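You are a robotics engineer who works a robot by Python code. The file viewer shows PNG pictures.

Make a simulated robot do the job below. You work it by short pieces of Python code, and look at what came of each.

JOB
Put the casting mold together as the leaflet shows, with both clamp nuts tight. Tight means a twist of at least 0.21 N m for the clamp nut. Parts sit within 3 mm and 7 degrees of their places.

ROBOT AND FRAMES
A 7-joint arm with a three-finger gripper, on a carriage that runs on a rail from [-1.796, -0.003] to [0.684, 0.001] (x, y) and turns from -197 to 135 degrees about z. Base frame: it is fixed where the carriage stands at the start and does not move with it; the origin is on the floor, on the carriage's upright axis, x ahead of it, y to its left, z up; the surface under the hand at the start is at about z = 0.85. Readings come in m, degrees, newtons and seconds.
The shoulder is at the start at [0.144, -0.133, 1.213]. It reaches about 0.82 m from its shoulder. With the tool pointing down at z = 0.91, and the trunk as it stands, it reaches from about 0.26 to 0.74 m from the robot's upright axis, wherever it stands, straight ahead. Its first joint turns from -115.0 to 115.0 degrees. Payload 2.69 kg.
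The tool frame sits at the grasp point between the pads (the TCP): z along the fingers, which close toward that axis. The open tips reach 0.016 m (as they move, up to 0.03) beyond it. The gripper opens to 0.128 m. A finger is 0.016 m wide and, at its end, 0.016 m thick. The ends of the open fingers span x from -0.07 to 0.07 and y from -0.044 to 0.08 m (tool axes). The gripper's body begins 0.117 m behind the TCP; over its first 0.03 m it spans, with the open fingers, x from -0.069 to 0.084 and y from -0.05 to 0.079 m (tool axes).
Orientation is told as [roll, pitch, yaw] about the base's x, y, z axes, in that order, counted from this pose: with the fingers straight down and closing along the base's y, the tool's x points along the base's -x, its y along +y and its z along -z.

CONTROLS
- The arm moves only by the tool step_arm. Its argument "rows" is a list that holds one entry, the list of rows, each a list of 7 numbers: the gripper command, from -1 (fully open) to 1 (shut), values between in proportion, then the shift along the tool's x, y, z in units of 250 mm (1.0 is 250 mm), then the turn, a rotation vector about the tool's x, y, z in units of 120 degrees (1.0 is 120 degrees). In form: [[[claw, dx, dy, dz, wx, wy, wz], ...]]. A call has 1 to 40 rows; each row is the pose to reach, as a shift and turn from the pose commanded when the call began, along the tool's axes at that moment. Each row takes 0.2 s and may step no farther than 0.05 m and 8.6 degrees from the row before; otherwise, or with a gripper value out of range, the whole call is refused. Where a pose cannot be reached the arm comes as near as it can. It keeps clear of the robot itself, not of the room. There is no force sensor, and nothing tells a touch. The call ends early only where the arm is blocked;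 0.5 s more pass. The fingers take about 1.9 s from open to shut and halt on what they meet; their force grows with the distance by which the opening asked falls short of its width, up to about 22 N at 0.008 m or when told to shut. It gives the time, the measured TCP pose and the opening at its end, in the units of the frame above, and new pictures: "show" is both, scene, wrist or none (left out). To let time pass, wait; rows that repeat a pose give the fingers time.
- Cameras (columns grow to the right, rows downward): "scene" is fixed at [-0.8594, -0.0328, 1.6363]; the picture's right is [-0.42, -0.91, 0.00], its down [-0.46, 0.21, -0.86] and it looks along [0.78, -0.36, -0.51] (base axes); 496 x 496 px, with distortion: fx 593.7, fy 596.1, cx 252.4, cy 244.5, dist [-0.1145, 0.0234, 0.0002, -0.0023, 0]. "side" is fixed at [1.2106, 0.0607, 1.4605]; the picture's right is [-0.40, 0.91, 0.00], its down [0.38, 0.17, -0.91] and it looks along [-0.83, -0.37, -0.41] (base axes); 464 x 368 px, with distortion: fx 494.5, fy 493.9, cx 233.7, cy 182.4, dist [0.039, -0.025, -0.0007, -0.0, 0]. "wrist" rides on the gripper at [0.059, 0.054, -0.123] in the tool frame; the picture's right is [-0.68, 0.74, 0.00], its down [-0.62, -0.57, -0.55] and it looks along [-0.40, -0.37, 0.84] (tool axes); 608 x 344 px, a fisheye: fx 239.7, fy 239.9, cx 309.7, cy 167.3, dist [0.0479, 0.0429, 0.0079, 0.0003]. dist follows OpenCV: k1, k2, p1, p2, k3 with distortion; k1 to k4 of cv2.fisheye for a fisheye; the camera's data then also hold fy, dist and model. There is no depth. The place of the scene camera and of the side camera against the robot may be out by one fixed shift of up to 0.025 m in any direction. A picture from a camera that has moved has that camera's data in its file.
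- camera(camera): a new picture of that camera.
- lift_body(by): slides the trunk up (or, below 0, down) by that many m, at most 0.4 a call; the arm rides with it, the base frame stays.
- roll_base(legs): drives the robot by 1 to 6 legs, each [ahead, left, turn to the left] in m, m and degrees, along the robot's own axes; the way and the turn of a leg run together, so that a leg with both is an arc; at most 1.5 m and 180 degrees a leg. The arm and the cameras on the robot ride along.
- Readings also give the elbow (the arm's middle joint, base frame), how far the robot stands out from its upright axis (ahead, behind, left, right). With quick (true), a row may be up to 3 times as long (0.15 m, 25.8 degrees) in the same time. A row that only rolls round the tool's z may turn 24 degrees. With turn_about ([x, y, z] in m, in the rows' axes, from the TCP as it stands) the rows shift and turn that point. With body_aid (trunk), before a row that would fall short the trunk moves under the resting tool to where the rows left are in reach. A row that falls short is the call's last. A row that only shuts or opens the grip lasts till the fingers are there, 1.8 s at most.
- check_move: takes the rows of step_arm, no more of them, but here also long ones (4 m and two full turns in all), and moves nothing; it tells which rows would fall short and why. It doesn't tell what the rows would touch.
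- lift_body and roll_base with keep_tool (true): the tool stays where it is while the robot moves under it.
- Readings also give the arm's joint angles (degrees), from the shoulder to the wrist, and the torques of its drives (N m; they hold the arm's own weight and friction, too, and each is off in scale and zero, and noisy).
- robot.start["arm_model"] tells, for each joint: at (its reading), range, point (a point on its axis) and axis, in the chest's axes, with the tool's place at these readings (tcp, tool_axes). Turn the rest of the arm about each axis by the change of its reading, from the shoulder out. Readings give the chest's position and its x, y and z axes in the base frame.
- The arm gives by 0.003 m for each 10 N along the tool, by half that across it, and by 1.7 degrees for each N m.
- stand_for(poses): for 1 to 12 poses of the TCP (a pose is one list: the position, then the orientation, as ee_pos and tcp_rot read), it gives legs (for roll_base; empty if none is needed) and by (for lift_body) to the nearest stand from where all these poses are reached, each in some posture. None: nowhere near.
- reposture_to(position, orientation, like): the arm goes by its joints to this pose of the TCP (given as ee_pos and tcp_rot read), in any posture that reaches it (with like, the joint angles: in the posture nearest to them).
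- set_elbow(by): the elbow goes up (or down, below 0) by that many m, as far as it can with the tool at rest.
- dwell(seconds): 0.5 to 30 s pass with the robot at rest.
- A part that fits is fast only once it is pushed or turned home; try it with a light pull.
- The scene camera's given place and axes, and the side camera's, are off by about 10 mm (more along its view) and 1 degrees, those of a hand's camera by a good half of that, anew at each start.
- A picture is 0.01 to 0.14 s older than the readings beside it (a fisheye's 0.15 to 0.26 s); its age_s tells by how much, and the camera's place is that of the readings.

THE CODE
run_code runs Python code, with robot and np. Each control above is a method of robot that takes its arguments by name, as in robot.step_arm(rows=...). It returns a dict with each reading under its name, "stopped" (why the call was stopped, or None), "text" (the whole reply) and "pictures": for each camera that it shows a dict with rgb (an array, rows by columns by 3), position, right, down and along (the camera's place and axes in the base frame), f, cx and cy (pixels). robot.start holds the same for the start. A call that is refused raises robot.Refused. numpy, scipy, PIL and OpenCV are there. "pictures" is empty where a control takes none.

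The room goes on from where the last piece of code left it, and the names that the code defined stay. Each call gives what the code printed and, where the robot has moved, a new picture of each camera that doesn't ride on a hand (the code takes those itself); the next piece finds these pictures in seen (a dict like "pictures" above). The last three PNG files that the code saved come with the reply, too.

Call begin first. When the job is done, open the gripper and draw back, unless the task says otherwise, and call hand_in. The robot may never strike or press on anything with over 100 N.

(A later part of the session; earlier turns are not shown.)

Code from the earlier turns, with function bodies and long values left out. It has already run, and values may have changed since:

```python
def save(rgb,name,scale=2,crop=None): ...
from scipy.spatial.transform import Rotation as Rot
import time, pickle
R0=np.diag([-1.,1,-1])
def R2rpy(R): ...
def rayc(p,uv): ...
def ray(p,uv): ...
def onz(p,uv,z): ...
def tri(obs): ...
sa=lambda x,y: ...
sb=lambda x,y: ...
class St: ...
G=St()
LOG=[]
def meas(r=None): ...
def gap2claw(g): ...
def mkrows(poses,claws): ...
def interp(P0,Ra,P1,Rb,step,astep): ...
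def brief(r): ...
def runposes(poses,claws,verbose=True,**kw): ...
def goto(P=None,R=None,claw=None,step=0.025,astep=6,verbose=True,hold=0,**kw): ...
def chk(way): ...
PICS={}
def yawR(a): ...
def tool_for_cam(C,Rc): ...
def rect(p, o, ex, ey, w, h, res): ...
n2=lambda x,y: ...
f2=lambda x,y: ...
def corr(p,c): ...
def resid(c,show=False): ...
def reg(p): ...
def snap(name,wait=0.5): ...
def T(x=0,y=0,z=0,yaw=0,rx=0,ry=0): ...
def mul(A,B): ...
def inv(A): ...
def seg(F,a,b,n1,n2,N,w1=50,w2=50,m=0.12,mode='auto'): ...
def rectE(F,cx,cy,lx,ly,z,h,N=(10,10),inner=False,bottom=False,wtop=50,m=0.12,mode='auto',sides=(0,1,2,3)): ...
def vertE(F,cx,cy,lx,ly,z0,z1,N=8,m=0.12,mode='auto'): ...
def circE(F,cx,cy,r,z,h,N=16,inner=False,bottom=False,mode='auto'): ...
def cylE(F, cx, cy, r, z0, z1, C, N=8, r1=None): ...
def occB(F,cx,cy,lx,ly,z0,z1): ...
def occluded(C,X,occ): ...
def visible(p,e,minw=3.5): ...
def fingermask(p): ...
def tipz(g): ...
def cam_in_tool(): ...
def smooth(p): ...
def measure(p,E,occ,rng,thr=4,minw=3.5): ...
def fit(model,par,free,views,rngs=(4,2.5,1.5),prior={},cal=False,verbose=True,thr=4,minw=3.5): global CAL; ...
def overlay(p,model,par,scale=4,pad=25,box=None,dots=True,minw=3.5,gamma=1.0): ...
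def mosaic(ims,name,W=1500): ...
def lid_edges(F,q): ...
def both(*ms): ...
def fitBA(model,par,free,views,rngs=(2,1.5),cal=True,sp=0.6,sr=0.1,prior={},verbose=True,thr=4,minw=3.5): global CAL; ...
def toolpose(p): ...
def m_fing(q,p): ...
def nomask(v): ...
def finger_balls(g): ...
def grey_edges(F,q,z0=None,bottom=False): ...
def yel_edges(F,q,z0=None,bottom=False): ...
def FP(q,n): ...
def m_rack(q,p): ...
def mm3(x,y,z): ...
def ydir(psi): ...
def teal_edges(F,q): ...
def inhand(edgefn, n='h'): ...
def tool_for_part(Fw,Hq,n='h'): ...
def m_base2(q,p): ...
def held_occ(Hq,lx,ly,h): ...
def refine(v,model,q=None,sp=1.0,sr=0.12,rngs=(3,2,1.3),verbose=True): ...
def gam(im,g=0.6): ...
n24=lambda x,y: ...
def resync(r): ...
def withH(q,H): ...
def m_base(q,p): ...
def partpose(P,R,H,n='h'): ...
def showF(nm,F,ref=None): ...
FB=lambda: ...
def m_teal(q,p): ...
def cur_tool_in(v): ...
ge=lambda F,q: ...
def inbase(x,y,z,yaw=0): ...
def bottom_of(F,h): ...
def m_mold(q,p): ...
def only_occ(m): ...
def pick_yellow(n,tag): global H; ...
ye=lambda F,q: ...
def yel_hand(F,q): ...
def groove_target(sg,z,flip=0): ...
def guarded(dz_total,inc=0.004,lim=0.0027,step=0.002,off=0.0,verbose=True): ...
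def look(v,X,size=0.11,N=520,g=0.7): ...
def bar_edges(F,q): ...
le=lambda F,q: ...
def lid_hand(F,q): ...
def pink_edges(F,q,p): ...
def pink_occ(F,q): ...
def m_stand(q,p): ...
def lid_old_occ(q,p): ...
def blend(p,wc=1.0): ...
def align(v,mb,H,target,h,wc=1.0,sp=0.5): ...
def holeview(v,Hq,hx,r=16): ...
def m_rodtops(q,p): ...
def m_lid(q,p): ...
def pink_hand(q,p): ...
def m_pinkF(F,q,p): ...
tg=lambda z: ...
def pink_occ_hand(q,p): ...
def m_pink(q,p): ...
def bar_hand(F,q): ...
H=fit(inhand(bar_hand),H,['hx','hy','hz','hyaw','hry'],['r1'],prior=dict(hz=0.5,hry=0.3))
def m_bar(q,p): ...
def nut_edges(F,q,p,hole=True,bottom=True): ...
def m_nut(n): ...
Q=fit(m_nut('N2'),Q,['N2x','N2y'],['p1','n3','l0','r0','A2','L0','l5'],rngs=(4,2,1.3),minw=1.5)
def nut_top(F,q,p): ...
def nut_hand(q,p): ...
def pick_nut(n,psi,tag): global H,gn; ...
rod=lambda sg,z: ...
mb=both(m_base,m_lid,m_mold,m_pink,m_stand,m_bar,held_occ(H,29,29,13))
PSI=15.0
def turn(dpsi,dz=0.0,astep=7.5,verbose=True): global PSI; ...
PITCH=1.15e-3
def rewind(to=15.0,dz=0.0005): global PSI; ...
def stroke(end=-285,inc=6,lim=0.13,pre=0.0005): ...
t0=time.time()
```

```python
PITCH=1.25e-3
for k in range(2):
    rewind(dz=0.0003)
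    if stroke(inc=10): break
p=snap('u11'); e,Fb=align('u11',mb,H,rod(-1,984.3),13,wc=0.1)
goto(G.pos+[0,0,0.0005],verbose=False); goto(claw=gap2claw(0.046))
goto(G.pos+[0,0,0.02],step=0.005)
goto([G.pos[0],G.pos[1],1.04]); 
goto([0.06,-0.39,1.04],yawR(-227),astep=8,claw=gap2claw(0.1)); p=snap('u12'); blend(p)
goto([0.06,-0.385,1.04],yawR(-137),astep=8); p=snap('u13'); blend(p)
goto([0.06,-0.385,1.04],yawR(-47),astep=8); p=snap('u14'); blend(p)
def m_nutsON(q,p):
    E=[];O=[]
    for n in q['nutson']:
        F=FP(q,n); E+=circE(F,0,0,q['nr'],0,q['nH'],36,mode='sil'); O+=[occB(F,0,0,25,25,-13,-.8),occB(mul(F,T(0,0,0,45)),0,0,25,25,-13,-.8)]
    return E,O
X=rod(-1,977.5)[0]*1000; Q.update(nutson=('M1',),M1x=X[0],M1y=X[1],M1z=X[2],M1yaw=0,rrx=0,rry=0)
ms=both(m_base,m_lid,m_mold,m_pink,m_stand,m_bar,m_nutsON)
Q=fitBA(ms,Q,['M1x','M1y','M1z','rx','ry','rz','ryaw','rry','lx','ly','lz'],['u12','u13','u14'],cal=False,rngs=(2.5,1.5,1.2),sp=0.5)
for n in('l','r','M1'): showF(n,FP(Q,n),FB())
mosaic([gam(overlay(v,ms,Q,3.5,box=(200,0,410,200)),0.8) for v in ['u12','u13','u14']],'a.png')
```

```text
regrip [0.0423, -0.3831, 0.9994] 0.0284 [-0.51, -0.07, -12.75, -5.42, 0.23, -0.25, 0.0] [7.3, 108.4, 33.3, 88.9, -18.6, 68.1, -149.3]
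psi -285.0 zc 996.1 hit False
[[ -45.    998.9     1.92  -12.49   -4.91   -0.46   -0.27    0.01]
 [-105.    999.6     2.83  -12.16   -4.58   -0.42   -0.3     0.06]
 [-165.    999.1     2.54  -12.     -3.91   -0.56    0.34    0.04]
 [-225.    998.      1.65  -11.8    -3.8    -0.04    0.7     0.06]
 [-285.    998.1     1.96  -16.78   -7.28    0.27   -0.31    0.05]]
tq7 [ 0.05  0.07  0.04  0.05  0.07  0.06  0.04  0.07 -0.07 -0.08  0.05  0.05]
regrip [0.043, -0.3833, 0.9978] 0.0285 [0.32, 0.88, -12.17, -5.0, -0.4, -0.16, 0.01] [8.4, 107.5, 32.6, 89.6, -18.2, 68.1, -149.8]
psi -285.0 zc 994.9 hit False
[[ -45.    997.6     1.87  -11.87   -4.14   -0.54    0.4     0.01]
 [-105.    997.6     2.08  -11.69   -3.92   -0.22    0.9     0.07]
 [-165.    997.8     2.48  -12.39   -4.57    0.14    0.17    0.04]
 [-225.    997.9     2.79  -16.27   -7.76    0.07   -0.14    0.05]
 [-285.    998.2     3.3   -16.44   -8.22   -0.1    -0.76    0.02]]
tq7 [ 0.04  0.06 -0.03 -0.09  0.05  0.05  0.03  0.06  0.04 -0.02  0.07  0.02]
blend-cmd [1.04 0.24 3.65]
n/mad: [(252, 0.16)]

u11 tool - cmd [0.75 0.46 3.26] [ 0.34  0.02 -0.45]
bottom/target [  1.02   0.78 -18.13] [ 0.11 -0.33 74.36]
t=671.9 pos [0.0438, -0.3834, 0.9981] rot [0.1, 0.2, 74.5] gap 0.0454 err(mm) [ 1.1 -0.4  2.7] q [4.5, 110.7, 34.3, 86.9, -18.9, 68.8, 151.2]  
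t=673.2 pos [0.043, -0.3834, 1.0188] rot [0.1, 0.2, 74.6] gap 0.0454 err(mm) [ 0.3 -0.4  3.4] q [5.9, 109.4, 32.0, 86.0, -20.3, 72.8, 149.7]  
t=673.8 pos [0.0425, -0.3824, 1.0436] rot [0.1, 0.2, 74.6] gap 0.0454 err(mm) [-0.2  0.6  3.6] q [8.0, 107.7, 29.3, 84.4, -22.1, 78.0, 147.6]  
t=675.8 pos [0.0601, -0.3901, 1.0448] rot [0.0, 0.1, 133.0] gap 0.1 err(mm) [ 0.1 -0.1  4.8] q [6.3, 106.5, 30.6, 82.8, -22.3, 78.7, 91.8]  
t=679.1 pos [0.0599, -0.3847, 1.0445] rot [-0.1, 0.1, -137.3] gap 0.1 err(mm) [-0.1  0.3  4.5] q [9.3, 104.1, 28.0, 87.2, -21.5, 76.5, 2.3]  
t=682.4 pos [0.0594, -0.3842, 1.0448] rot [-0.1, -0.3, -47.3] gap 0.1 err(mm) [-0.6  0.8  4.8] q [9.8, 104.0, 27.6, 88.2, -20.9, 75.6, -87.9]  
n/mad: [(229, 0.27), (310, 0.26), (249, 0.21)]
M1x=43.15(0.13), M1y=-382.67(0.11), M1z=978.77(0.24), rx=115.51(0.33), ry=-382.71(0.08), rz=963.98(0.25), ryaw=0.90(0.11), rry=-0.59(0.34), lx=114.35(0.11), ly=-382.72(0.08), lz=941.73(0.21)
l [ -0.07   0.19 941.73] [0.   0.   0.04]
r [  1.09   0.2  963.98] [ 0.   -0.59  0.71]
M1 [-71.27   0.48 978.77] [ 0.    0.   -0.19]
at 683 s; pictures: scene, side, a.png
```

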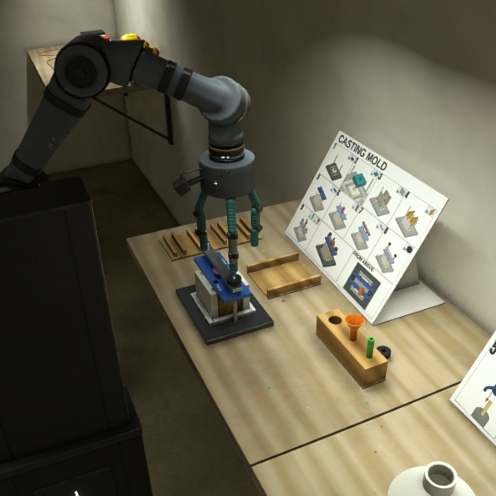

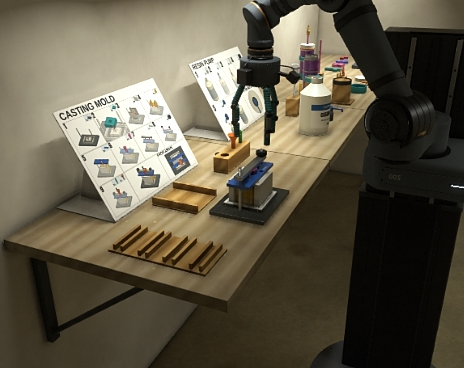

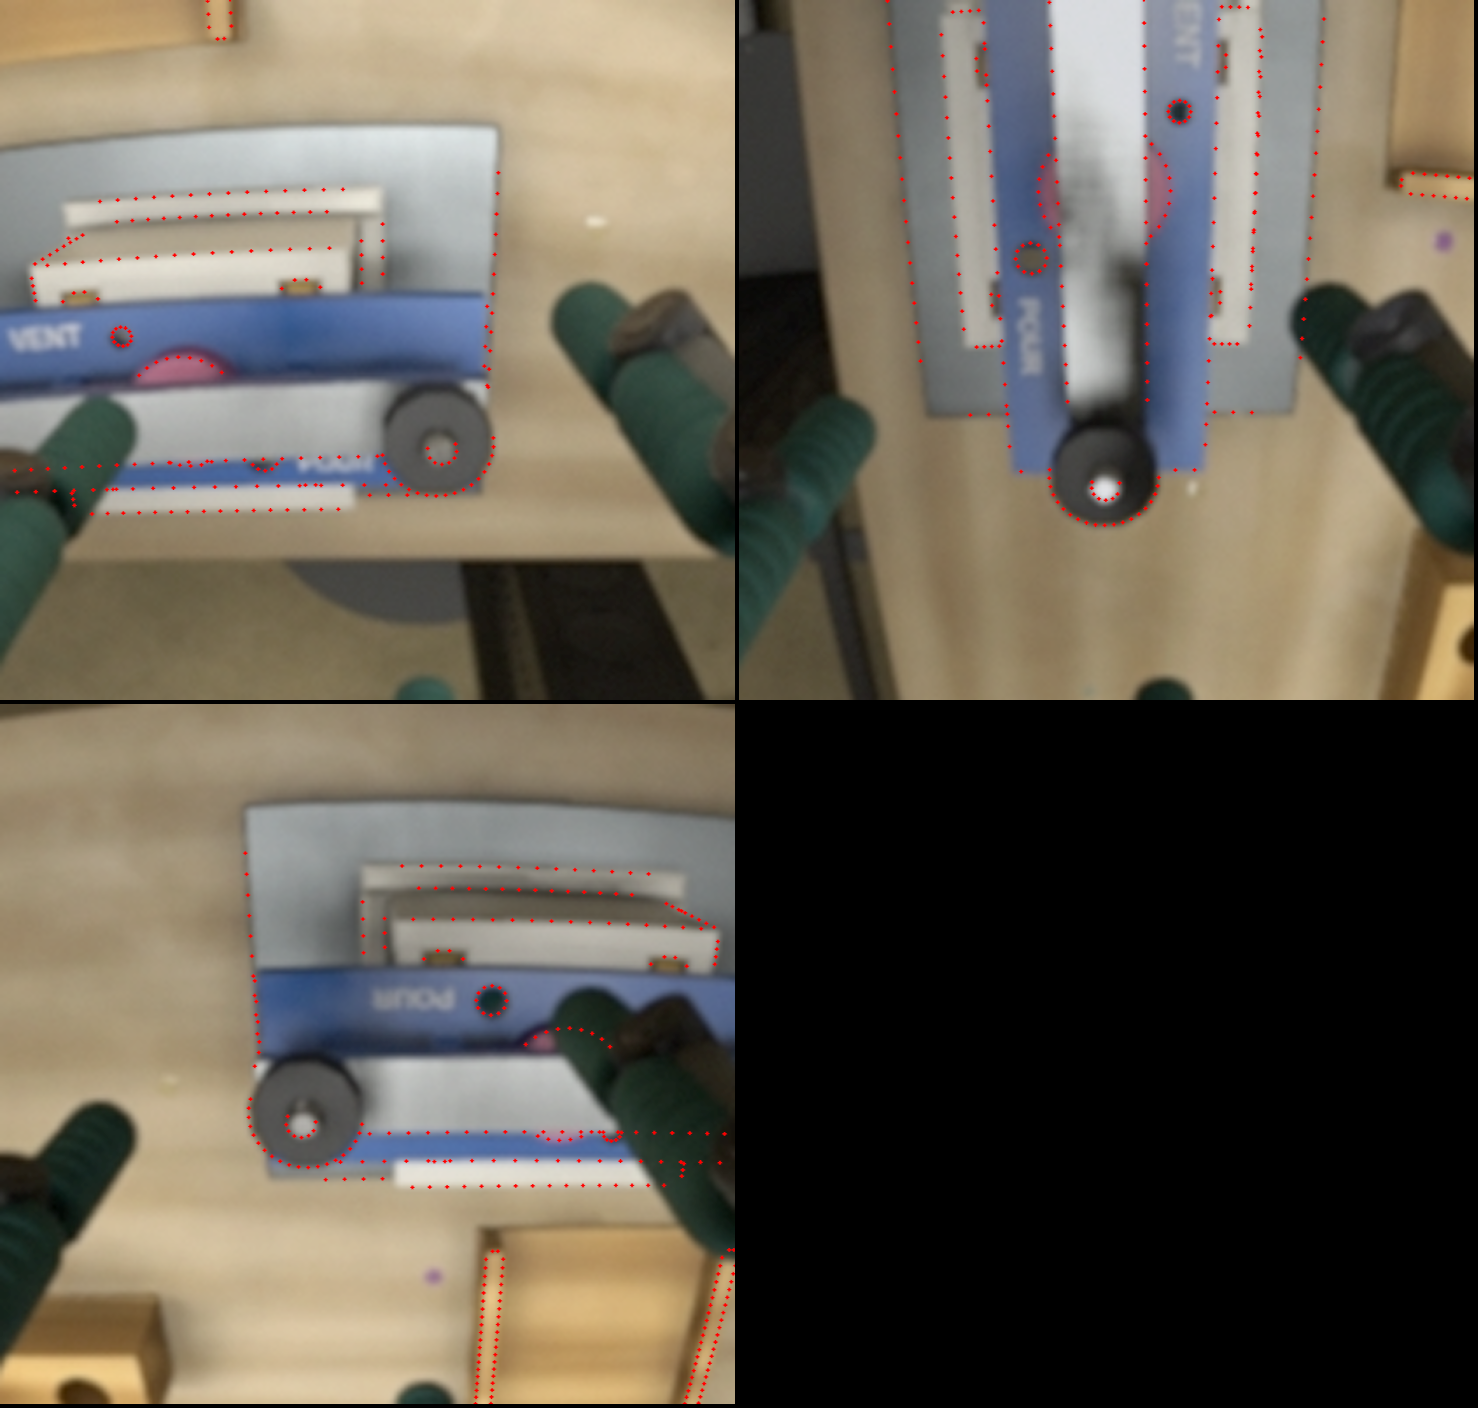

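```python
for P,R,r in LOG[-92::2]:
    print('%.1f'%r['t'],'psi %6.1f'%R2rpy(R)[2],'zc %.2f'%(P[2]*1000),'z %.1f'%(r['ee_pos'][2]*1000),r['trunk travel left (down, up)'],r['chest position'][2],r['joint angles'][:6],r['joint torques'][2:4],r['finger_gap'])
```

```text
602.9 psi  135.0 zc 997.58 z 998.1 [-0.769, 0.221] 1.1503 [6.6, 108.8, 33.1, 88.7, -18.7, 68.2] [-12.53, -4.76] 0.0284
603.9 psi  123.0 zc 997.54 z 998.0 [-0.769, 0.221] 1.1503 [6.6, 108.8, 33.1, 88.7, -18.7, 68.1] [-12.03, -4.95] 0.0284
605.0 psi  111.0 zc 997.50 z 998.0 [-0.769, 0.221] 1.1548 [3.2, 111.8, 35.1, 86.0, -19.0, 68.9] [-12.11, -3.96] 0.0284
606.0 psi   99.0 zc 997.46 z 997.9 [-0.769, 0.221] 1.1547 [3.3, 111.7, 35.0, 86.1, -19.0, 68.9] [-12.26, -3.45] 0.0284
607.0 psi   87.0 zc 997.42 z 998.0 [-0.769, 0.221] 1.1547 [3.4, 111.6, 35.0, 86.2, -19.1, 68.9] [-12.06, -3.83] 0.0284
608.2 psi   75.0 zc 997.38 z 997.9 [-0.769, 0.221] 1.1546 [3.7, 111.6, 34.9, 86.3, -18.7, 69.0] [-12.95, -4.36] 0.0284
609.7 psi   75.0 zc 997.68 z 999.0 [-0.769, 0.221] 1.1547 [3.7, 111.6, 34.8, 86.3, -18.8, 69.0] [-12.42, -5.28] 0.0398
613.5 psi  -75.0 zc 997.68 z 999.0 [-0.769, 0.221] 1.1506 [7.2, 108.4, 33.0, 89.1, -18.5, 68.1] [-12.13, -4.68] 0.0398
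615.8 psi   15.0 zc 997.68 z 999.4 [-0.769, 0.221] 1.1523 [7.3, 108.4, 33.3, 88.9, -18.6, 68.1] [-12.75, -5.42] 0.0284
616.9 psi    5.0 zc 997.15 z 999.3 [-0.769, 0.221] 1.1524 [7.4, 108.3, 33.3, 89.0, -18.5, 68.1] [-12.8, -5.74] 0.0284
618.4 psi  -15.0 zc 997.08 z 999.3 [-0.769, 0.221] 1.1523 [7.3, 108.5, 33.1, 89.3, -18.2, 67.8] [-11.88, -4.77] 0.0284
619.8 psi  -35.0 zc 997.01 z 999.2 [-0.769, 0.221] 1.1524 [7.4, 108.2, 33.1, 89.3, -18.4, 67.7] [-12.68, -5.41] 0.0284
621.2 psi  -55.0 zc 996.94 z 998.8 [-0.769, 0.221] 1.1523 [7.4, 108.3, 33.0, 89.5, -18.3, 67.5] [-11.91, -5.02] 0.0284
622.6 psi  -75.0 zc 996.87 z 998.8 [-0.769, 0.221] 1.1524 [7.5, 108.2, 33.0, 89.6, -18.2, 67.4] [-12.34, -4.46] 0.0284
624.0 psi  -95.0 zc 996.80 z 999.7 [-0.769, 0.221] 1.1523 [7.5, 108.1, 32.9, 89.7, -18.3, 67.2] [-12.1, -4.69] 0.0284
625.5 psi -115.0 zc 996.73 z 999.6 [-0.769, 0.221] 1.1516 [5.9, 109.5, 33.7, 88.0, -18.7, 68.4] [-12.28, -4.57] 0.0284
626.9 psi -135.0 zc 996.66 z 999.5 [-0.769, 0.221] 1.1516 [6.0, 109.4, 33.6, 88.1, -18.7, 68.3] [-12.16, -4.71] 0.0284
628.3 psi -155.0 zc 996.59 z 999.5 [-0.769, 0.221] 1.1516 [6.1, 109.3, 33.5, 88.3, -18.7, 68.2] [-12.02, -4.08] 0.0284
629.7 psi -175.0 zc 996.52 z 999.1 [-0.769, 0.221] 1.1516 [6.2, 109.2, 33.5, 88.3, -18.8, 68.1] [-12.03, -4.07] 0.0284
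631.1 psi  165.0 zc 996.45 z 999.0 [-0.769, 0.221] 1.1516 [6.3, 109.0, 33.5, 88.4, -18.8, 68.1] [-12.07, -3.73] 0.0284
632.5 psi  145.0 zc 996.38 z 998.9 [-0.769, 0.221] 1.1516 [6.5, 108.9, 33.5, 88.4, -18.9, 68.2] [-11.57, -3.68] 0.0284
633.9 psi  125.0 zc 996.32 z 998.0 [-0.769, 0.221] 1.1516 [6.7, 108.8, 33.5, 88.4, -18.9, 68.3] [-11.82, -3.47] 0.0284
635.9 psi  105.0 zc 996.25 z 997.9 [-0.769, 0.221] 1.1562 [2.9, 112.2, 35.8, 85.3, -19.1, 69.3] [-15.28, -6.06] 0.0284
638.0 psi   85.0 zc 996.18 z 998.1 [-0.769, 0.221] 1.1563 [3.0, 112.1, 35.7, 85.5, -19.0, 69.3] [-16.46, -7.41] 0.0284
638.9 psi   75.0 zc 996.44 z 998.1 [-0.769, 0.221] 1.1563 [3.2, 112.1, 35.7, 85.6, -18.9, 69.3] [-16.32, -7.77] 0.0284
642.1 psi -180.0 zc 996.44 z 998.6 [-0.769, 0.221] 1.153 [5.4, 110.1, 34.0, 87.8, -18.7, 68.3] [-12.39, -4.82] 0.0396
645.6 psi   15.0 zc 996.44 z 998.8 [-0.769, 0.221] 1.1502 [8.5, 107.5, 32.6, 89.6, -18.3, 68.1] [-11.71, -4.86] 0.0396
646.7 psi   15.0 zc 995.94 z 997.8 [-0.769, 0.221] 1.1502 [8.4, 107.5, 32.6, 89.7, -18.3, 68.0] [-12.27, -5.08] 0.0285
648.3 psi   -5.0 zc 995.87 z 997.8 [-0.769, 0.221] 1.1502 [8.5, 107.4, 32.6, 89.7, -18.3, 67.9] [-12.07, -4.76] 0.0285
649.7 psi  -25.0 zc 995.80 z 997.7 [-0.769, 0.221] 1.1502 [8.4, 107.5, 32.5, 89.9, -18.2, 67.7] [-11.8, -4.16] 0.0285
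651.1 psi  -45.0 zc 995.73 z 997.6 [-0.769, 0.221] 1.1502 [8.5, 107.4, 32.4, 90.0, -18.2, 67.6] [-11.87, -4.14] 0.0285
652.5 psi  -65.0 zc 995.66 z 997.8 [-0.769, 0.221] 1.1502 [8.5, 107.4, 32.4, 90.1, -18.2, 67.4] [-11.42, -4.07] 0.0285
653.9 psi  -85.0 zc 995.59 z 997.7 [-0.769, 0.221] 1.1502 [8.5, 107.3, 32.3, 90.2, -18.2, 67.3] [-11.9, -3.58] 0.0285
655.3 psi -105.0 zc 995.52 z 997.6 [-0.769, 0.221] 1.1502 [8.5, 107.4, 32.3, 90.4, -18.2, 67.2] [-11.69, -3.92] 0.0285
656.9 psi -125.0 zc 995.46 z 997.5 [-0.769, 0.221] 1.1512 [6.3, 109.3, 33.4, 88.5, -18.5, 68.0] [-11.5, -3.99] 0.0285
658.3 psi -145.0 zc 995.39 z 997.9 [-0.769, 0.221] 1.1512 [6.3, 109.3, 33.3, 88.7, -18.5, 67.8] [-11.88, -3.89] 0.0285
659.7 psi -165.0 zc 995.32 z 997.8 [-0.769, 0.221] 1.1512 [6.5, 109.1, 33.3, 88.8, -18.5, 67.8] [-12.39, -4.57] 0.0285
661.2 psi  175.0 zc 995.25 z 998.0 [-0.769, 0.221] 1.1515 [6.5, 109.0, 33.3, 88.9, -18.6, 67.7] [-12.51, -5.08] 0.0285
663.7 psi  155.0 zc 995.18 z 998.0 [-0.769, 0.221] 1.1514 [6.6, 109.0, 33.1, 89.1, -18.5, 67.6] [-16.02, -7.17] 0.0285
665.3 psi  135.0 zc 995.11 z 997.9 [-0.769, 0.221] 1.1521 [4.2, 111.0, 34.5, 86.7, -19.0, 69.0] [-16.27, -7.76] 0.0285
666.7 psi  115.0 zc 995.04 z 998.4 [-0.769, 0.221] 1.1521 [4.4, 110.8, 34.5, 86.8, -19.1, 69.0] [-16.88, -8.25] 0.0285
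668.2 psi   95.0 zc 994.97 z 998.3 [-0.769, 0.221] 1.1521 [4.5, 110.7, 34.5, 86.8, -19.1, 69.1] [-16.12, -7.66] 0.0285
669.6 psi   75.0 zc 994.90 z 998.2 [-0.769, 0.221] 1.1521 [4.8, 110.5, 34.6, 86.7, -19.1, 69.3] [-16.44, -8.22] 0.0285
671.9 psi   75.0 zc 995.40 z 998.1 [-0.769, 0.221] 1.1521 [4.5, 110.7, 34.3, 86.9, -18.9, 68.8] [-12.38, -4.92] 0.0454
673.8 psi   75.0 zc 1040.00 z 1043.6 [-0.769, 0.221] 1.1521 [8.0, 107.7, 29.3, 84.4, -22.1, 78.0] [-11.55, -5.39] 0.0454
679.1 psi -137.0 zc 1040.00 z 1044.5 [-0.769, 0.221] 1.1539 [9.3, 104.1, 28.0, 87.2, -21.5, 76.5] [-11.52, -4.83] 0.1
at 683 s; pictures: none, as the robot has not moved
```

```python
G.pos=G.pos+mm3(0,0,4.3)
for k in ['u12','u13','u14']: pass
print(onz(PICS['p1'],[n24(745,49),n24(875,54),n24(747,426),n24(843,425)],0.892))
for nm,o in {'c1':{'p1':(745,49),'p0':(841,299)},'c2':{'p1':(875,54),'p0':(901,365)},'c3':{'p1':(747,426),'p0':(627,487)},'fun':{'p1':(815,323),'p0':(745,490)},'grn':{'p1':(805,438),'p0':(674,537)},'hole':{'p1':(807,125),'p0':(832,371)}}.items():
    print(nm,*tri([(PICS[v],n24(*uv)) for v,uv in o.items()]))
r=chk([([-0.161,-0.6095,1.02],yawR(-180)),([-0.161,-0.6095,0.883],yawR(-180))])
```

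```text
[[-0.0454 -0.5239  0.892 ]
 [-0.0457 -0.5752  0.892 ]
 [-0.2255 -0.5249  0.892 ]
 [-0.2253 -0.5756  0.892 ]]
c1 [-0.0458 -0.5238  0.8886] [array([-0.2,  0.5]), array([ 0.4, -0.1])]
c2 [-0.0453 -0.575   0.894 ] [array([ 0.2, -0.4]), array([-0.3,  0.1])]
c3 [-0.2165 -0.5248  0.9037] [array([ 0. , -0.3]), array([-0.2,  0.2])]
fun [-0.1405 -0.5495  0.9431] [array([ 0.1, -0.6]), array([-0.3,  0.3])]
grn [-0.1943 -0.5488  0.9428] [array([ 0.1, -0.4]), array([-0.2,  0.2])]
hole [-0.0744 -0.5482  0.8999] [array([ 0.1, -0.2]), array([-0.1,  0. ])]
every row is in reach
at 683 s; pictures: scene, side
```

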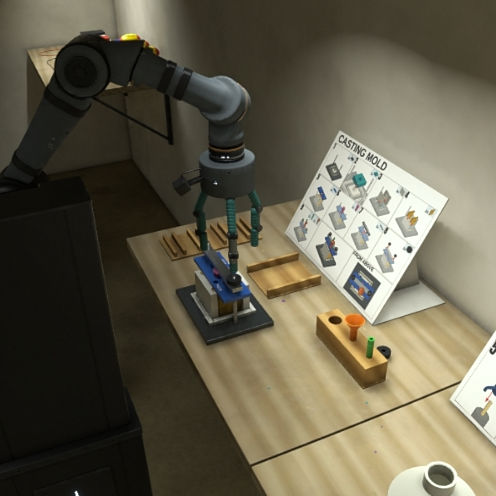

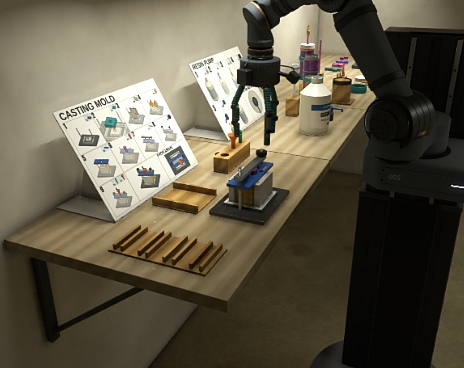

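```python
PSI=-47.0
print(np.round(Rot.from_matrix(G.R.T@yawR(-47)).as_rotvec(degrees=True),2))
Pn=mm3(Q['N2x'],Q['N2y'],1044)
chk([([-0.05,-0.49,1.044],yawR(-113)),(Pn,yawR(-180)),(mm3(Q['N2x'],Q['N2y'],883.6),yawR(-180))])
goto([-0.05,-0.49,1.044],yawR(-113),claw=gap2claw(0.046),astep=8)
goto(Pn,yawR(-180),astep=8); PSI=-180.
p=snap('m0'); save(gam(p['rgb'],0.7),'a.png')
```

```text
[0. 0. 0.]
every row is in reach
t=685.0 pos [-0.0512, -0.4896, 1.0416] rot [-0.1, 0.2, -113.4] gap 0.0453 err(mm) [-1.2  0.4 -2.4] q [38.2, 82.7, 43.3, 59.6, -27.7, 92.3, -35.1]  
t=688.0 pos [-0.1629, -0.609, 1.0434] rot [0.0, 0.2, 179.8] gap 0.0453 err(mm) [-1.6  0.5 -0.6] q [97.4, 16.7, 62.6, 19.1, -41.9, 122.0, 24.0]
at 689 s; pictures: scene, side, a.png
```

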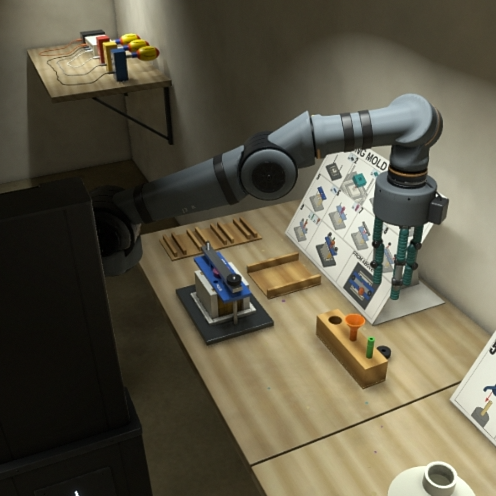

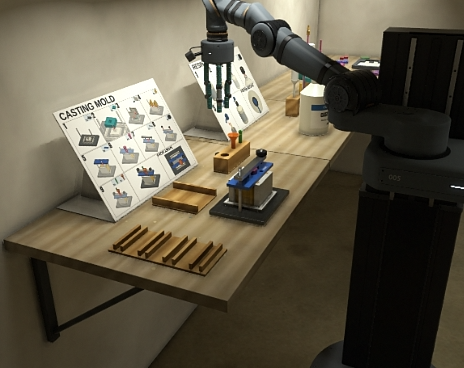

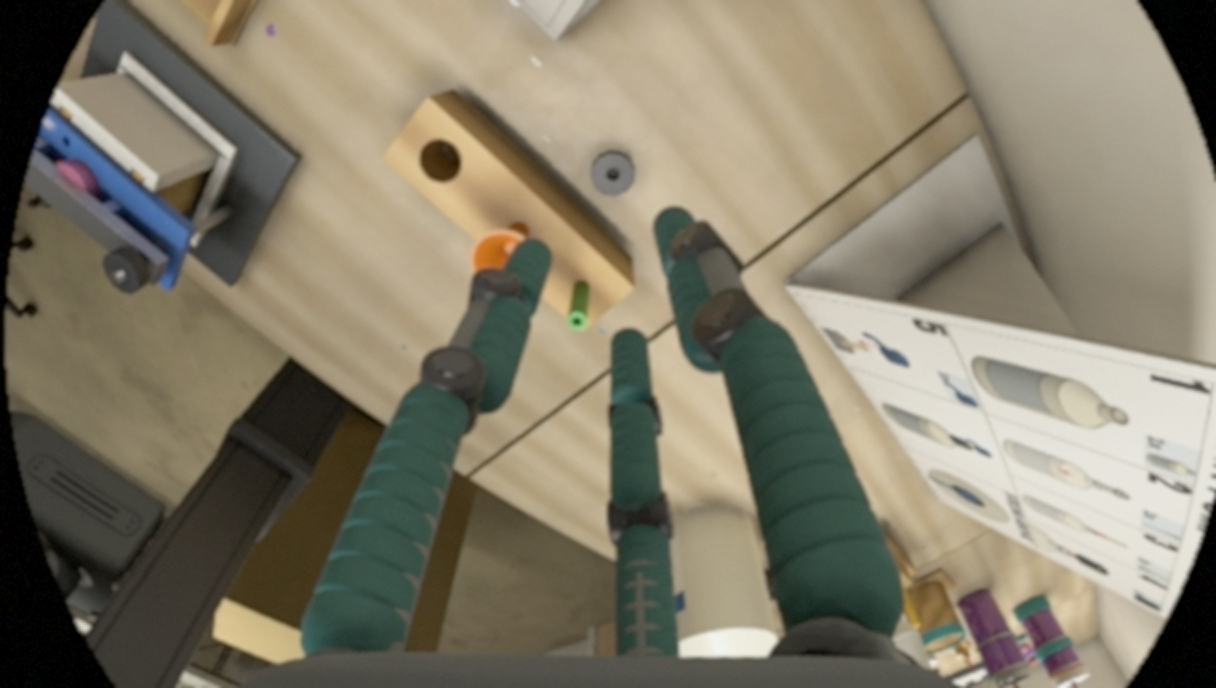

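```python
goto([Pn[0],Pn[1],0.985],step=0.015); p1=snap('m1')
goto([Pn[0],Pn[1],0.94],step=0.012); p2=snap('m2')
mosaic([gam(p1['rgb'],0.7),gam(p2['rgb'],0.7)],'a.png'); print(G.last['joint torques'])
```

```text
t=689.9 pos [-0.1617, -0.609, 0.9849] rot [0.0, 0.3, 179.8] gap 0.0453 err(mm) [-0.4  0.5 -0.1] q [83.4, 34.6, 71.2, 15.6, -37.5, 114.2, 24.5]  
t=692.1 pos [-0.163, -0.6088, 0.9377] rot [0.0, 0.2, 179.8] gap 0.0453 err(mm) [-1.7  0.7 -2.3] q [77.9, 41.5, 77.6, 15.3, -33.2, 105.5, 27.4]  
[-0.04, 0.15, -16.74, -5.29, 0.01, 0.05, 0.01]
at 693 s; pictures: scene, side, a.png
```

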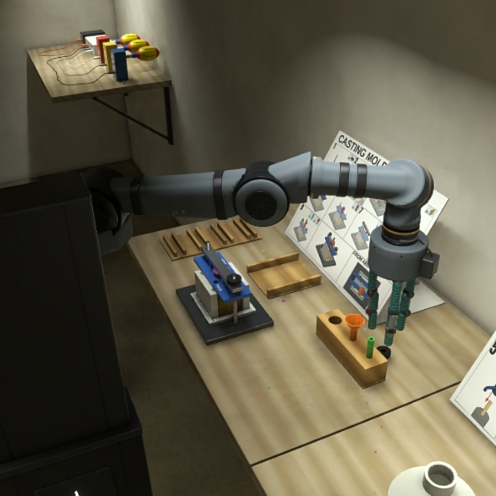

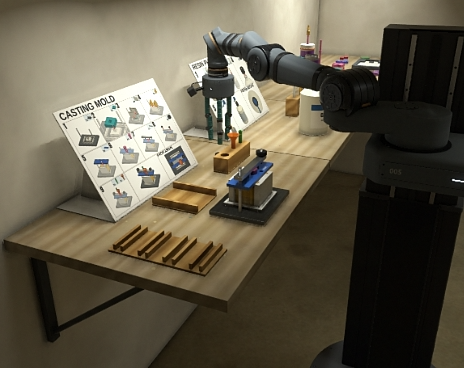

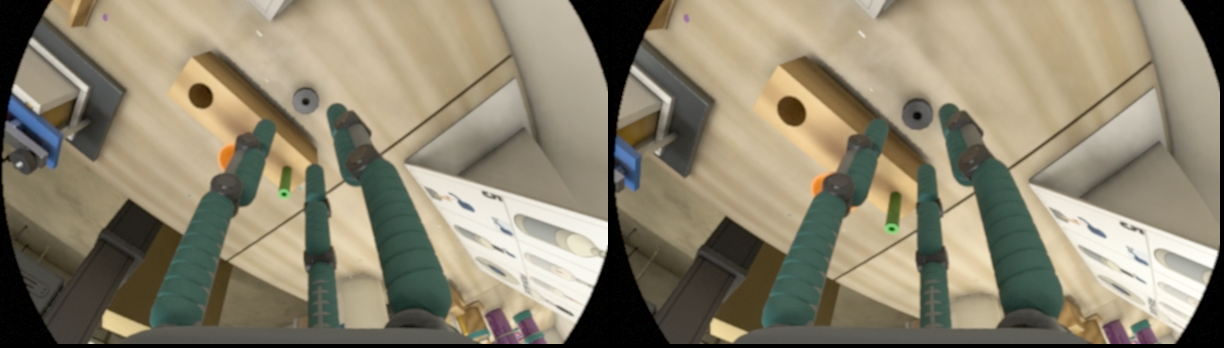

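```python
n='N2';tag='mm'
Pg=mm3(Q[n+'x'],Q[n+'y'],883.6)
goto(Pg+[0,0,0.018],step=0.008); p=snap(tag+'0'); blend(p)
q=fit(lambda q,p:(nut_top(FP(q,n),q,p),[]),Q,[n+'x',n+'y'],[tag+'0'],rngs=(3,2,1.3),minw=1.5)
P1,R1=toolpose(p); F=mul(inv((P1,R1@R0)),FP(q,n)); showF('nut in tool',F); d=F[0]*1000
print(G.last['text'])
save(gam(p['rgb'],0.7),'a.png')
```

```text
t=694.0 pos [-0.1609, -0.6086, 0.9001] rot [-0.1, 0.3, 179.8] gap 0.0453 err(mm) [ 0.4  0.9 -1.5] q [76.3, 43.4, 84.8, 13.5, -29.9, 98.4, 30.3]  
n/mad: [(36, 0.33)]
N2x=-161.97(0.21), N2y=-608.40(0.20)
nut in tool [  0.26  -0.19 -37.59] [  -0.02    0.18 -179.84]
t: 694.5
ee_pos: [-0.1608, -0.6085, 0.9004]
tcp_rot: [0.0, 0.2, 179.8]
finger_gap: 0.0453
joint angles: [76.2, 43.6, 84.8, 13.5, -29.9, 98.4, 30.3]
joint torques: [-0.12, 0.03, -17.06, -5.03, -0.02, 0.04, 0.02]
elbow: [-0.0445, -0.4031, 1.1793]
trunk travel left (down, up): [-0.805, 0.185]
robot x, y, heading: [0.0002, -0.0016, -0.0]
stands out: [0.894, 2.007, 0.225, 0.687]
chest position: [0.0005, 0.0007, 1.1883]
chest axes: [[1.0, -0.0016, 0.0], [0.0016, 1.0, 0.0], [0.0, 0.0, 1.0]]
at 694 s; pictures: scene, side, a.png
```

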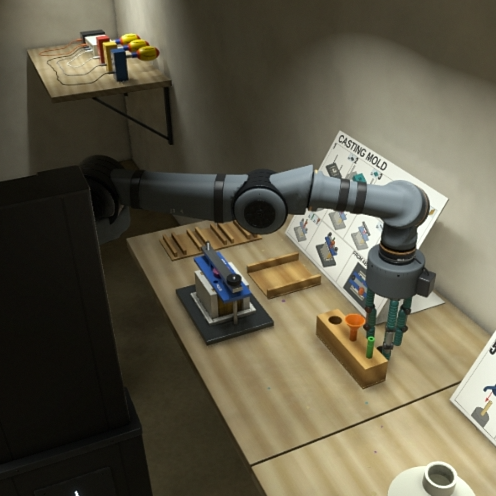

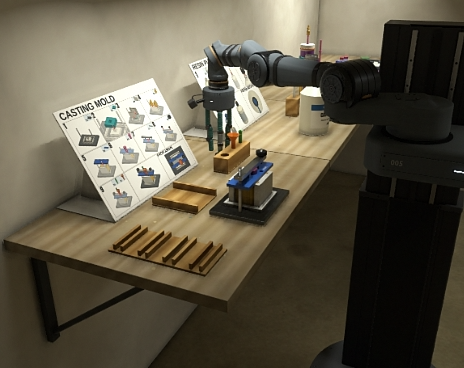

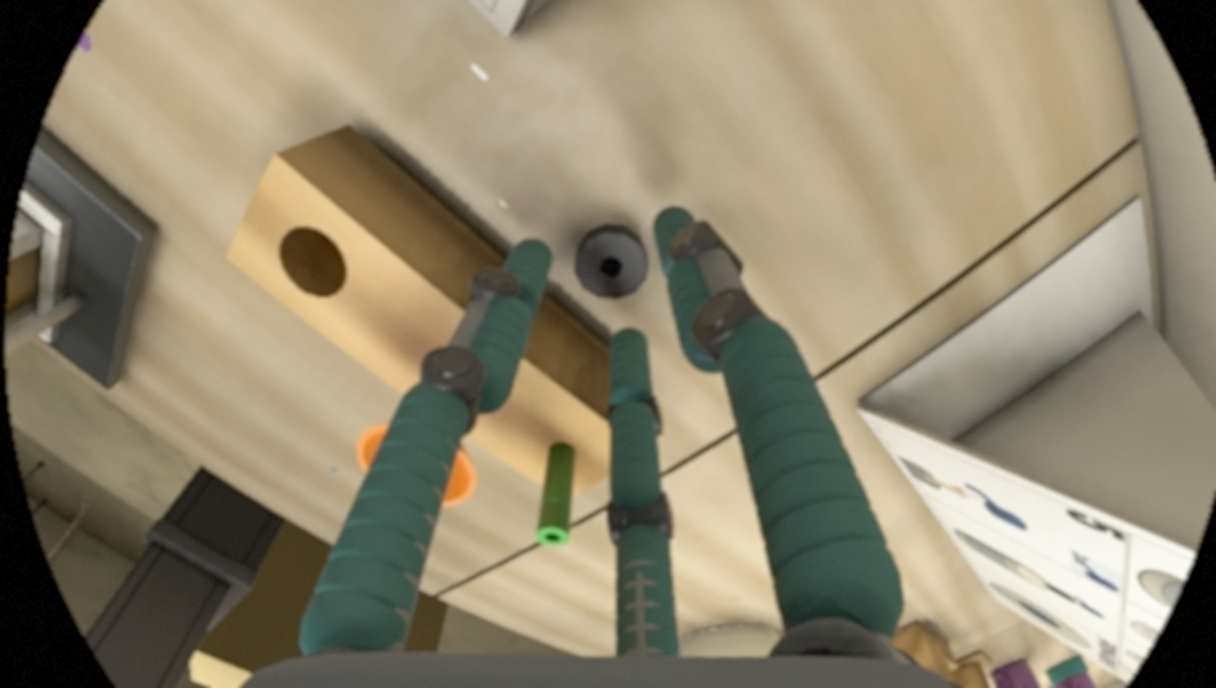

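```python
goto(G.pos+(G.R@R0)@mm3(d[0]*.8,d[1]*.8,-15),step=0.005); print(G.last['joint torques'])
dz=0.8836-G.last['ee_pos'][2]; print('dz',dz)
if abs(dz)>0.0004: goto(G.pos+[0,0,dz],step=0.002); print(G.last['joint torques'])
goto(claw=1); gn=G.last['finger_gap']; print(G.last['joint torques'])
goto(G.pos+[0,0,0.012],step=0.004); p=snap(tag+'1')
H=dict(Q,hx=0,hy=0,hz=-18.5,hyaw=0,hrx=0,hry=0)
H=fit(nut_hand,H,['hx','hy','hz'],[tag+'1'],prior=dict(hx=.15,hy=.15,hz=2),minw=1.5)
save(gam(p['rgb'],0.7),'a.png')
```

```text
t=695.7 pos [-0.1622, -0.6074, 0.8844] rot [0.0, 0.2, 179.8] gap 0.0453 err(mm) [-0.7  2.  -2.2] q [76.6, 43.1, 86.6, 13.0, -29.1, 96.5, 31.1]  
[-0.61, 0.28, -16.67, -5.48, 0.04, -0.03, 0.07]
dz -0.0007999999999999119
t=696.2 pos [-0.1618, -0.6081, 0.884] rot [-0.1, 0.2, 179.8] gap 0.0453 err(mm) [-0.3  1.3 -1.8] q [76.7, 43.0, 86.8, 13.0, -29.0, 96.4, 31.2]  
[0.17, 0.16, -16.9, -5.44, 0.06, -0.04, 0.02]
t=697.2 pos [-0.1619, -0.6082, 0.884] rot [0.0, 0.2, 179.8] gap 0.0275 err(mm) [-0.4  1.2 -1.8] q [76.7, 42.9, 86.8, 13.0, -29.0, 96.4, 31.2]  
[-0.04, 0.14, -17.0, -5.28, 0.01, 0.02, -0.01]
t=698.2 pos [-0.1619, -0.6087, 0.8968] rot [0.0, 0.2, 179.8] gap 0.0275 err(mm) [-0.4  0.7 -1. ] q [76.5, 43.2, 85.0, 13.8, -29.6, 97.6, 30.7]  
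n/mad: [(14, 0.28)]
hx=0.02(0.25), hy=0.30(0.51), hz=-18.12(1.47)
at 699 s; pictures: scene, side, a.png
```

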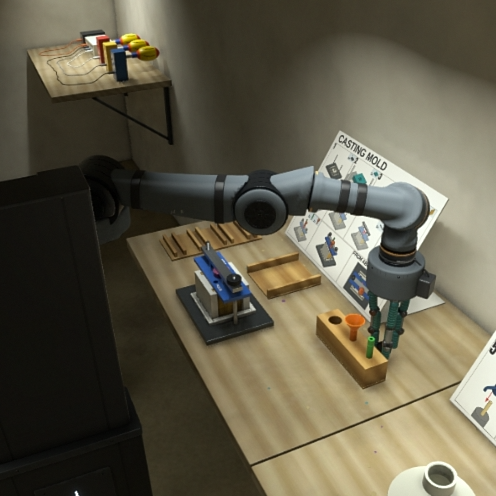

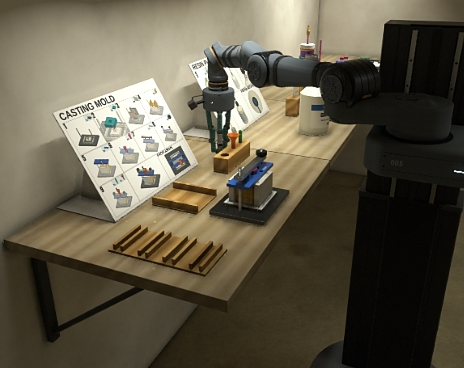

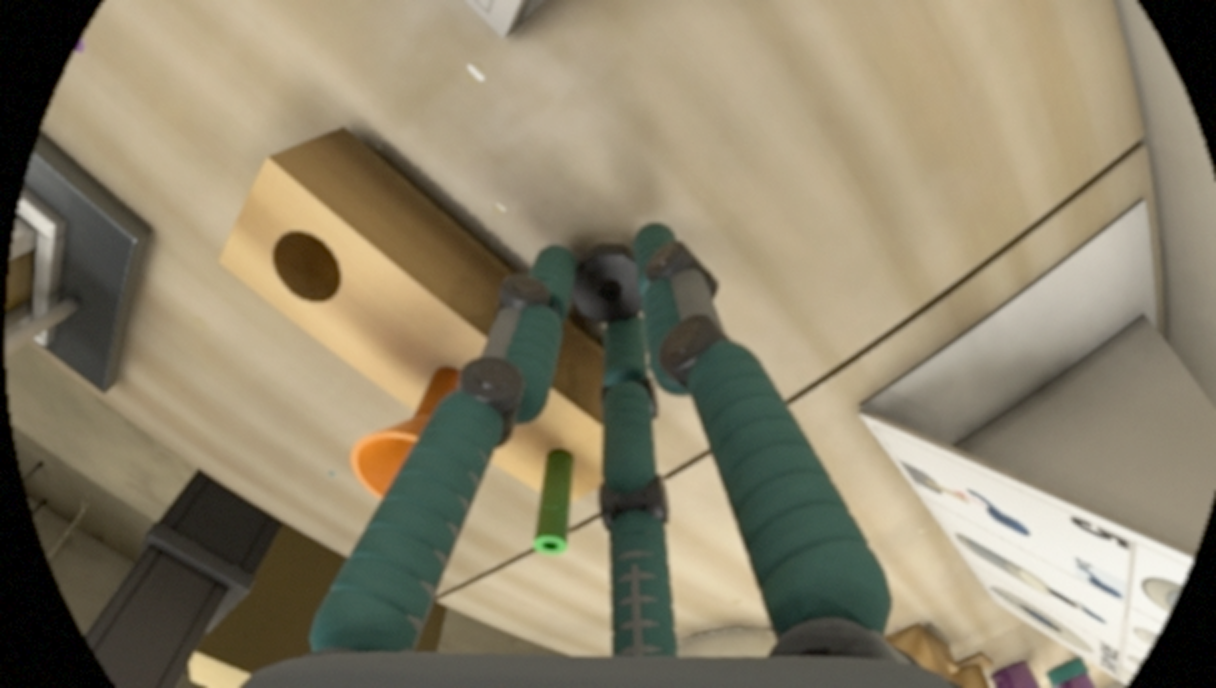

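```python
goto([G.pos[0],G.pos[1],1.0],step=0.012)
goto([G.pos[0]+0.01,G.pos[1]+0.02,1.05],step=0.015); print(G.last['finger_gap'])
goto([0.0,-0.47,1.05],yawR(-100),step=0.02,astep=7)
Pr=rod(1,0)[0]; print(Pr)
chk([([Pr[0],Pr[1],1.05],yawR(-40)),([Pr[0],Pr[1],1.05],yawR(10))])
goto([Pr[0],Pr[1],1.05],yawR(-20),step=0.02,astep=7); PSI=-20.
p=snap('r0'); save(gam(p['rgb'],0.7),'a.png'); print(G.last['text'])
```

```text
t=700.9 pos [-0.1626, -0.6074, 0.999] rot [0.0, 0.2, 179.8] gap 0.0275 err(mm) [-1.1  2.  -1. ] q [80.3, 38.6, 71.4, 21.1, -33.5, 106.2, 27.5]  
t=702.1 pos [-0.1531, -0.589, 1.0485] rot [0.0, 0.2, 179.8] gap 0.0275 err(mm) [-1.6  0.4 -1.5] q [75.1, 45.1, 63.4, 26.2, -35.5, 110.3, 24.2]  
0.0275
t=704.9 pos [-0.0016, -0.4698, 1.0478] rot [0.1, 0.2, -100.5] gap 0.0275 err(mm) [-1.6  0.2 -2.2] q [21.6, 95.3, 45.6, 63.1, -24.5, 85.0, -41.2]  
[ 0.1865 -0.3827  0.    ]
every row is in reach
t=707.8 pos [0.1864, -0.3814, 1.0495] rot [0.0, 0.0, -20.1] gap 0.0275 err(mm) [-0.1  1.3 -0.5] q [-5.1, 99.6, 30.7, 89.0, -19.6, 70.9, -94.1]  
t: 708.3
ee_pos: [0.1859, -0.3818, 1.0495]
tcp_rot: [0.0, 0.0, -20.2]
finger_gap: 0.0275
joint angles: [-5.0, 99.6, 30.7, 89.0, -19.6, 70.9, -94.1]
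joint torques: [-0.18, 0.25, -11.75, -4.94, -0.01, 0.08, -0.01]
elbow: [0.2032, -0.1622, 1.4152]
trunk travel left (down, up): [-0.802, 0.188]
robot x, y, heading: [0.0003, -0.0016, -0.0]
stands out: [0.894, 2.007, 0.225, 0.446]
chest position: [0.0005, 0.0006, 1.1862]
chest axes: [[1.0, -0.0016, 0.0], [0.0016, 1.0, 0.0], [0.0, 0.0, 1.0]]
at 708 s; pictures: scene, side, a.png
```

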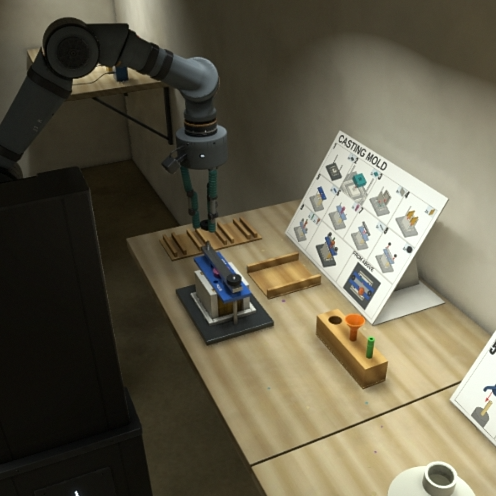

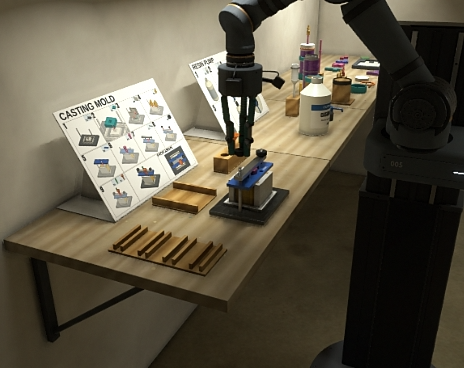

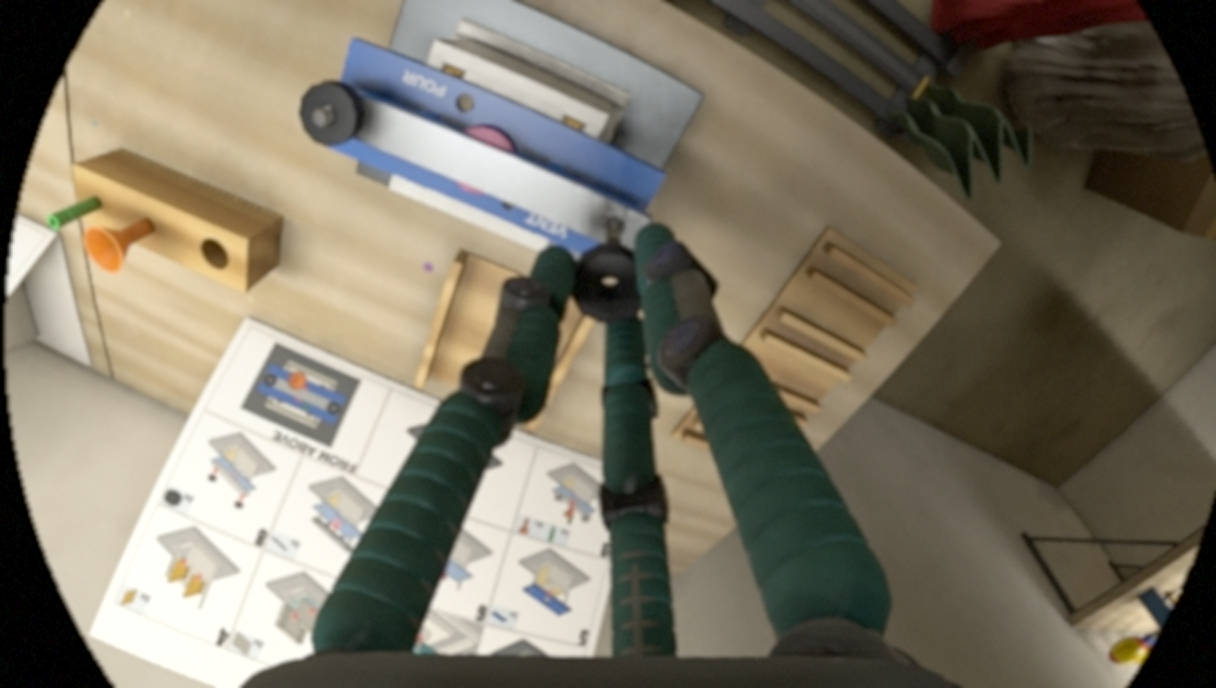

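```python
print(list(PICS.keys())[-40:])
def crop(v,x0=270,x1=345,y0=105,y1=180,k=6,g=0.5):
    im=gam(PICS[v]['rgb'],g)[y0:y1,x0:x1]
    import cv2
    return cv2.resize(im,None,fx=k,fy=k,interpolation=cv2.INTER_CUBIC)
ks=[k for k in PICS.keys()][-22:]
print(ks)
mosaic([crop('mm1'),crop('r0')],'a.png')
```

```text
['o0', 'o1', 'p0', 'p1', 'k0', 'k1', 'k2', 'k3', 'k4', 'q0', 'q1', 'q2', 'r0', 'r1', 'r2', 'r3', 'r4', 'r5', 'r6', 's0', 's1', 's2', 's3', 'u0', 'u1', 'u2', 'u3', 'u4', 'u5', 'u6', 'u7', 'u8', 'u9', 'u10', 'u11', 'u12', 'u13', 'u14', 'mm0', 'mm1']
['r6', 's0', 's1', 's2', 's3', 'u0', 'u1', 'u2', 'u3', 'u4', 'u5', 'u6', 'u7', 'u8', 'u9', 'u10', 'u11', 'u12', 'u13', 'u14', 'mm0', 'mm1']
at 708 s; pictures: a.png
```

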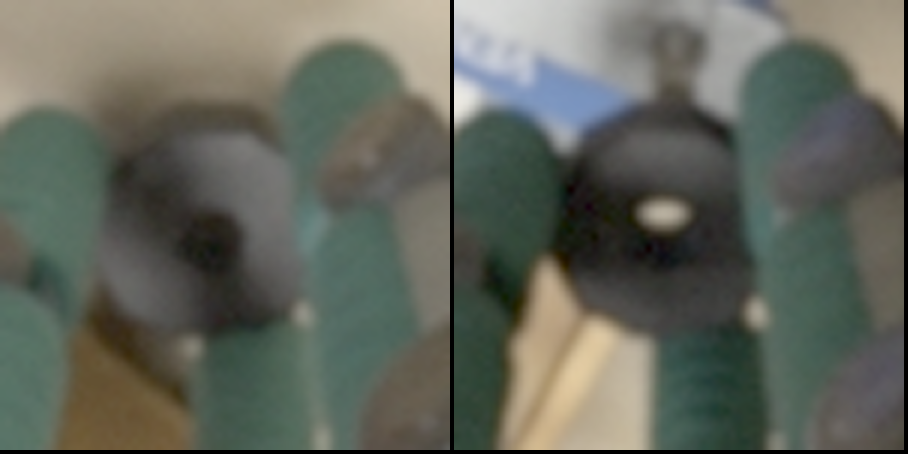

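```python
mosaic([crop(k,k=4) for k in ['u0','u1','u2','u3','u4','u5','u6','mm0','mm1','r0']],'a.png')
for k in ['u0','u1','u2','u3','u4','u5','u6']: print(k,np.round(PICS[k]['cmdP']*1000,1),np.round(Rot.from_matrix(PICS[k]['cmdR']@R0.T).as_euler('xyz',degrees=True),1))
```

```text
u0 [ -43.2 -389.1  901.6] [   0.    0. -137.]
u1 [ -43.5 -389.6  895.6] [   0.    0. -137.]
u2 [  42.4 -383.1 1030.3] [   0.    0. -180.]
u3 [  42.4 -383.1 1030.3] [  0.   0. -90.]
u4 [  42.4 -383.1 1030.3] [-0.  0. -0.]
u5 [  42.5 -383.5 1018.8] [ 0.  0. 15.]
u6 [  42.2 -383.4 1006.8] [ 0.  0. 15.]
at 708 s; pictures: a.png
```

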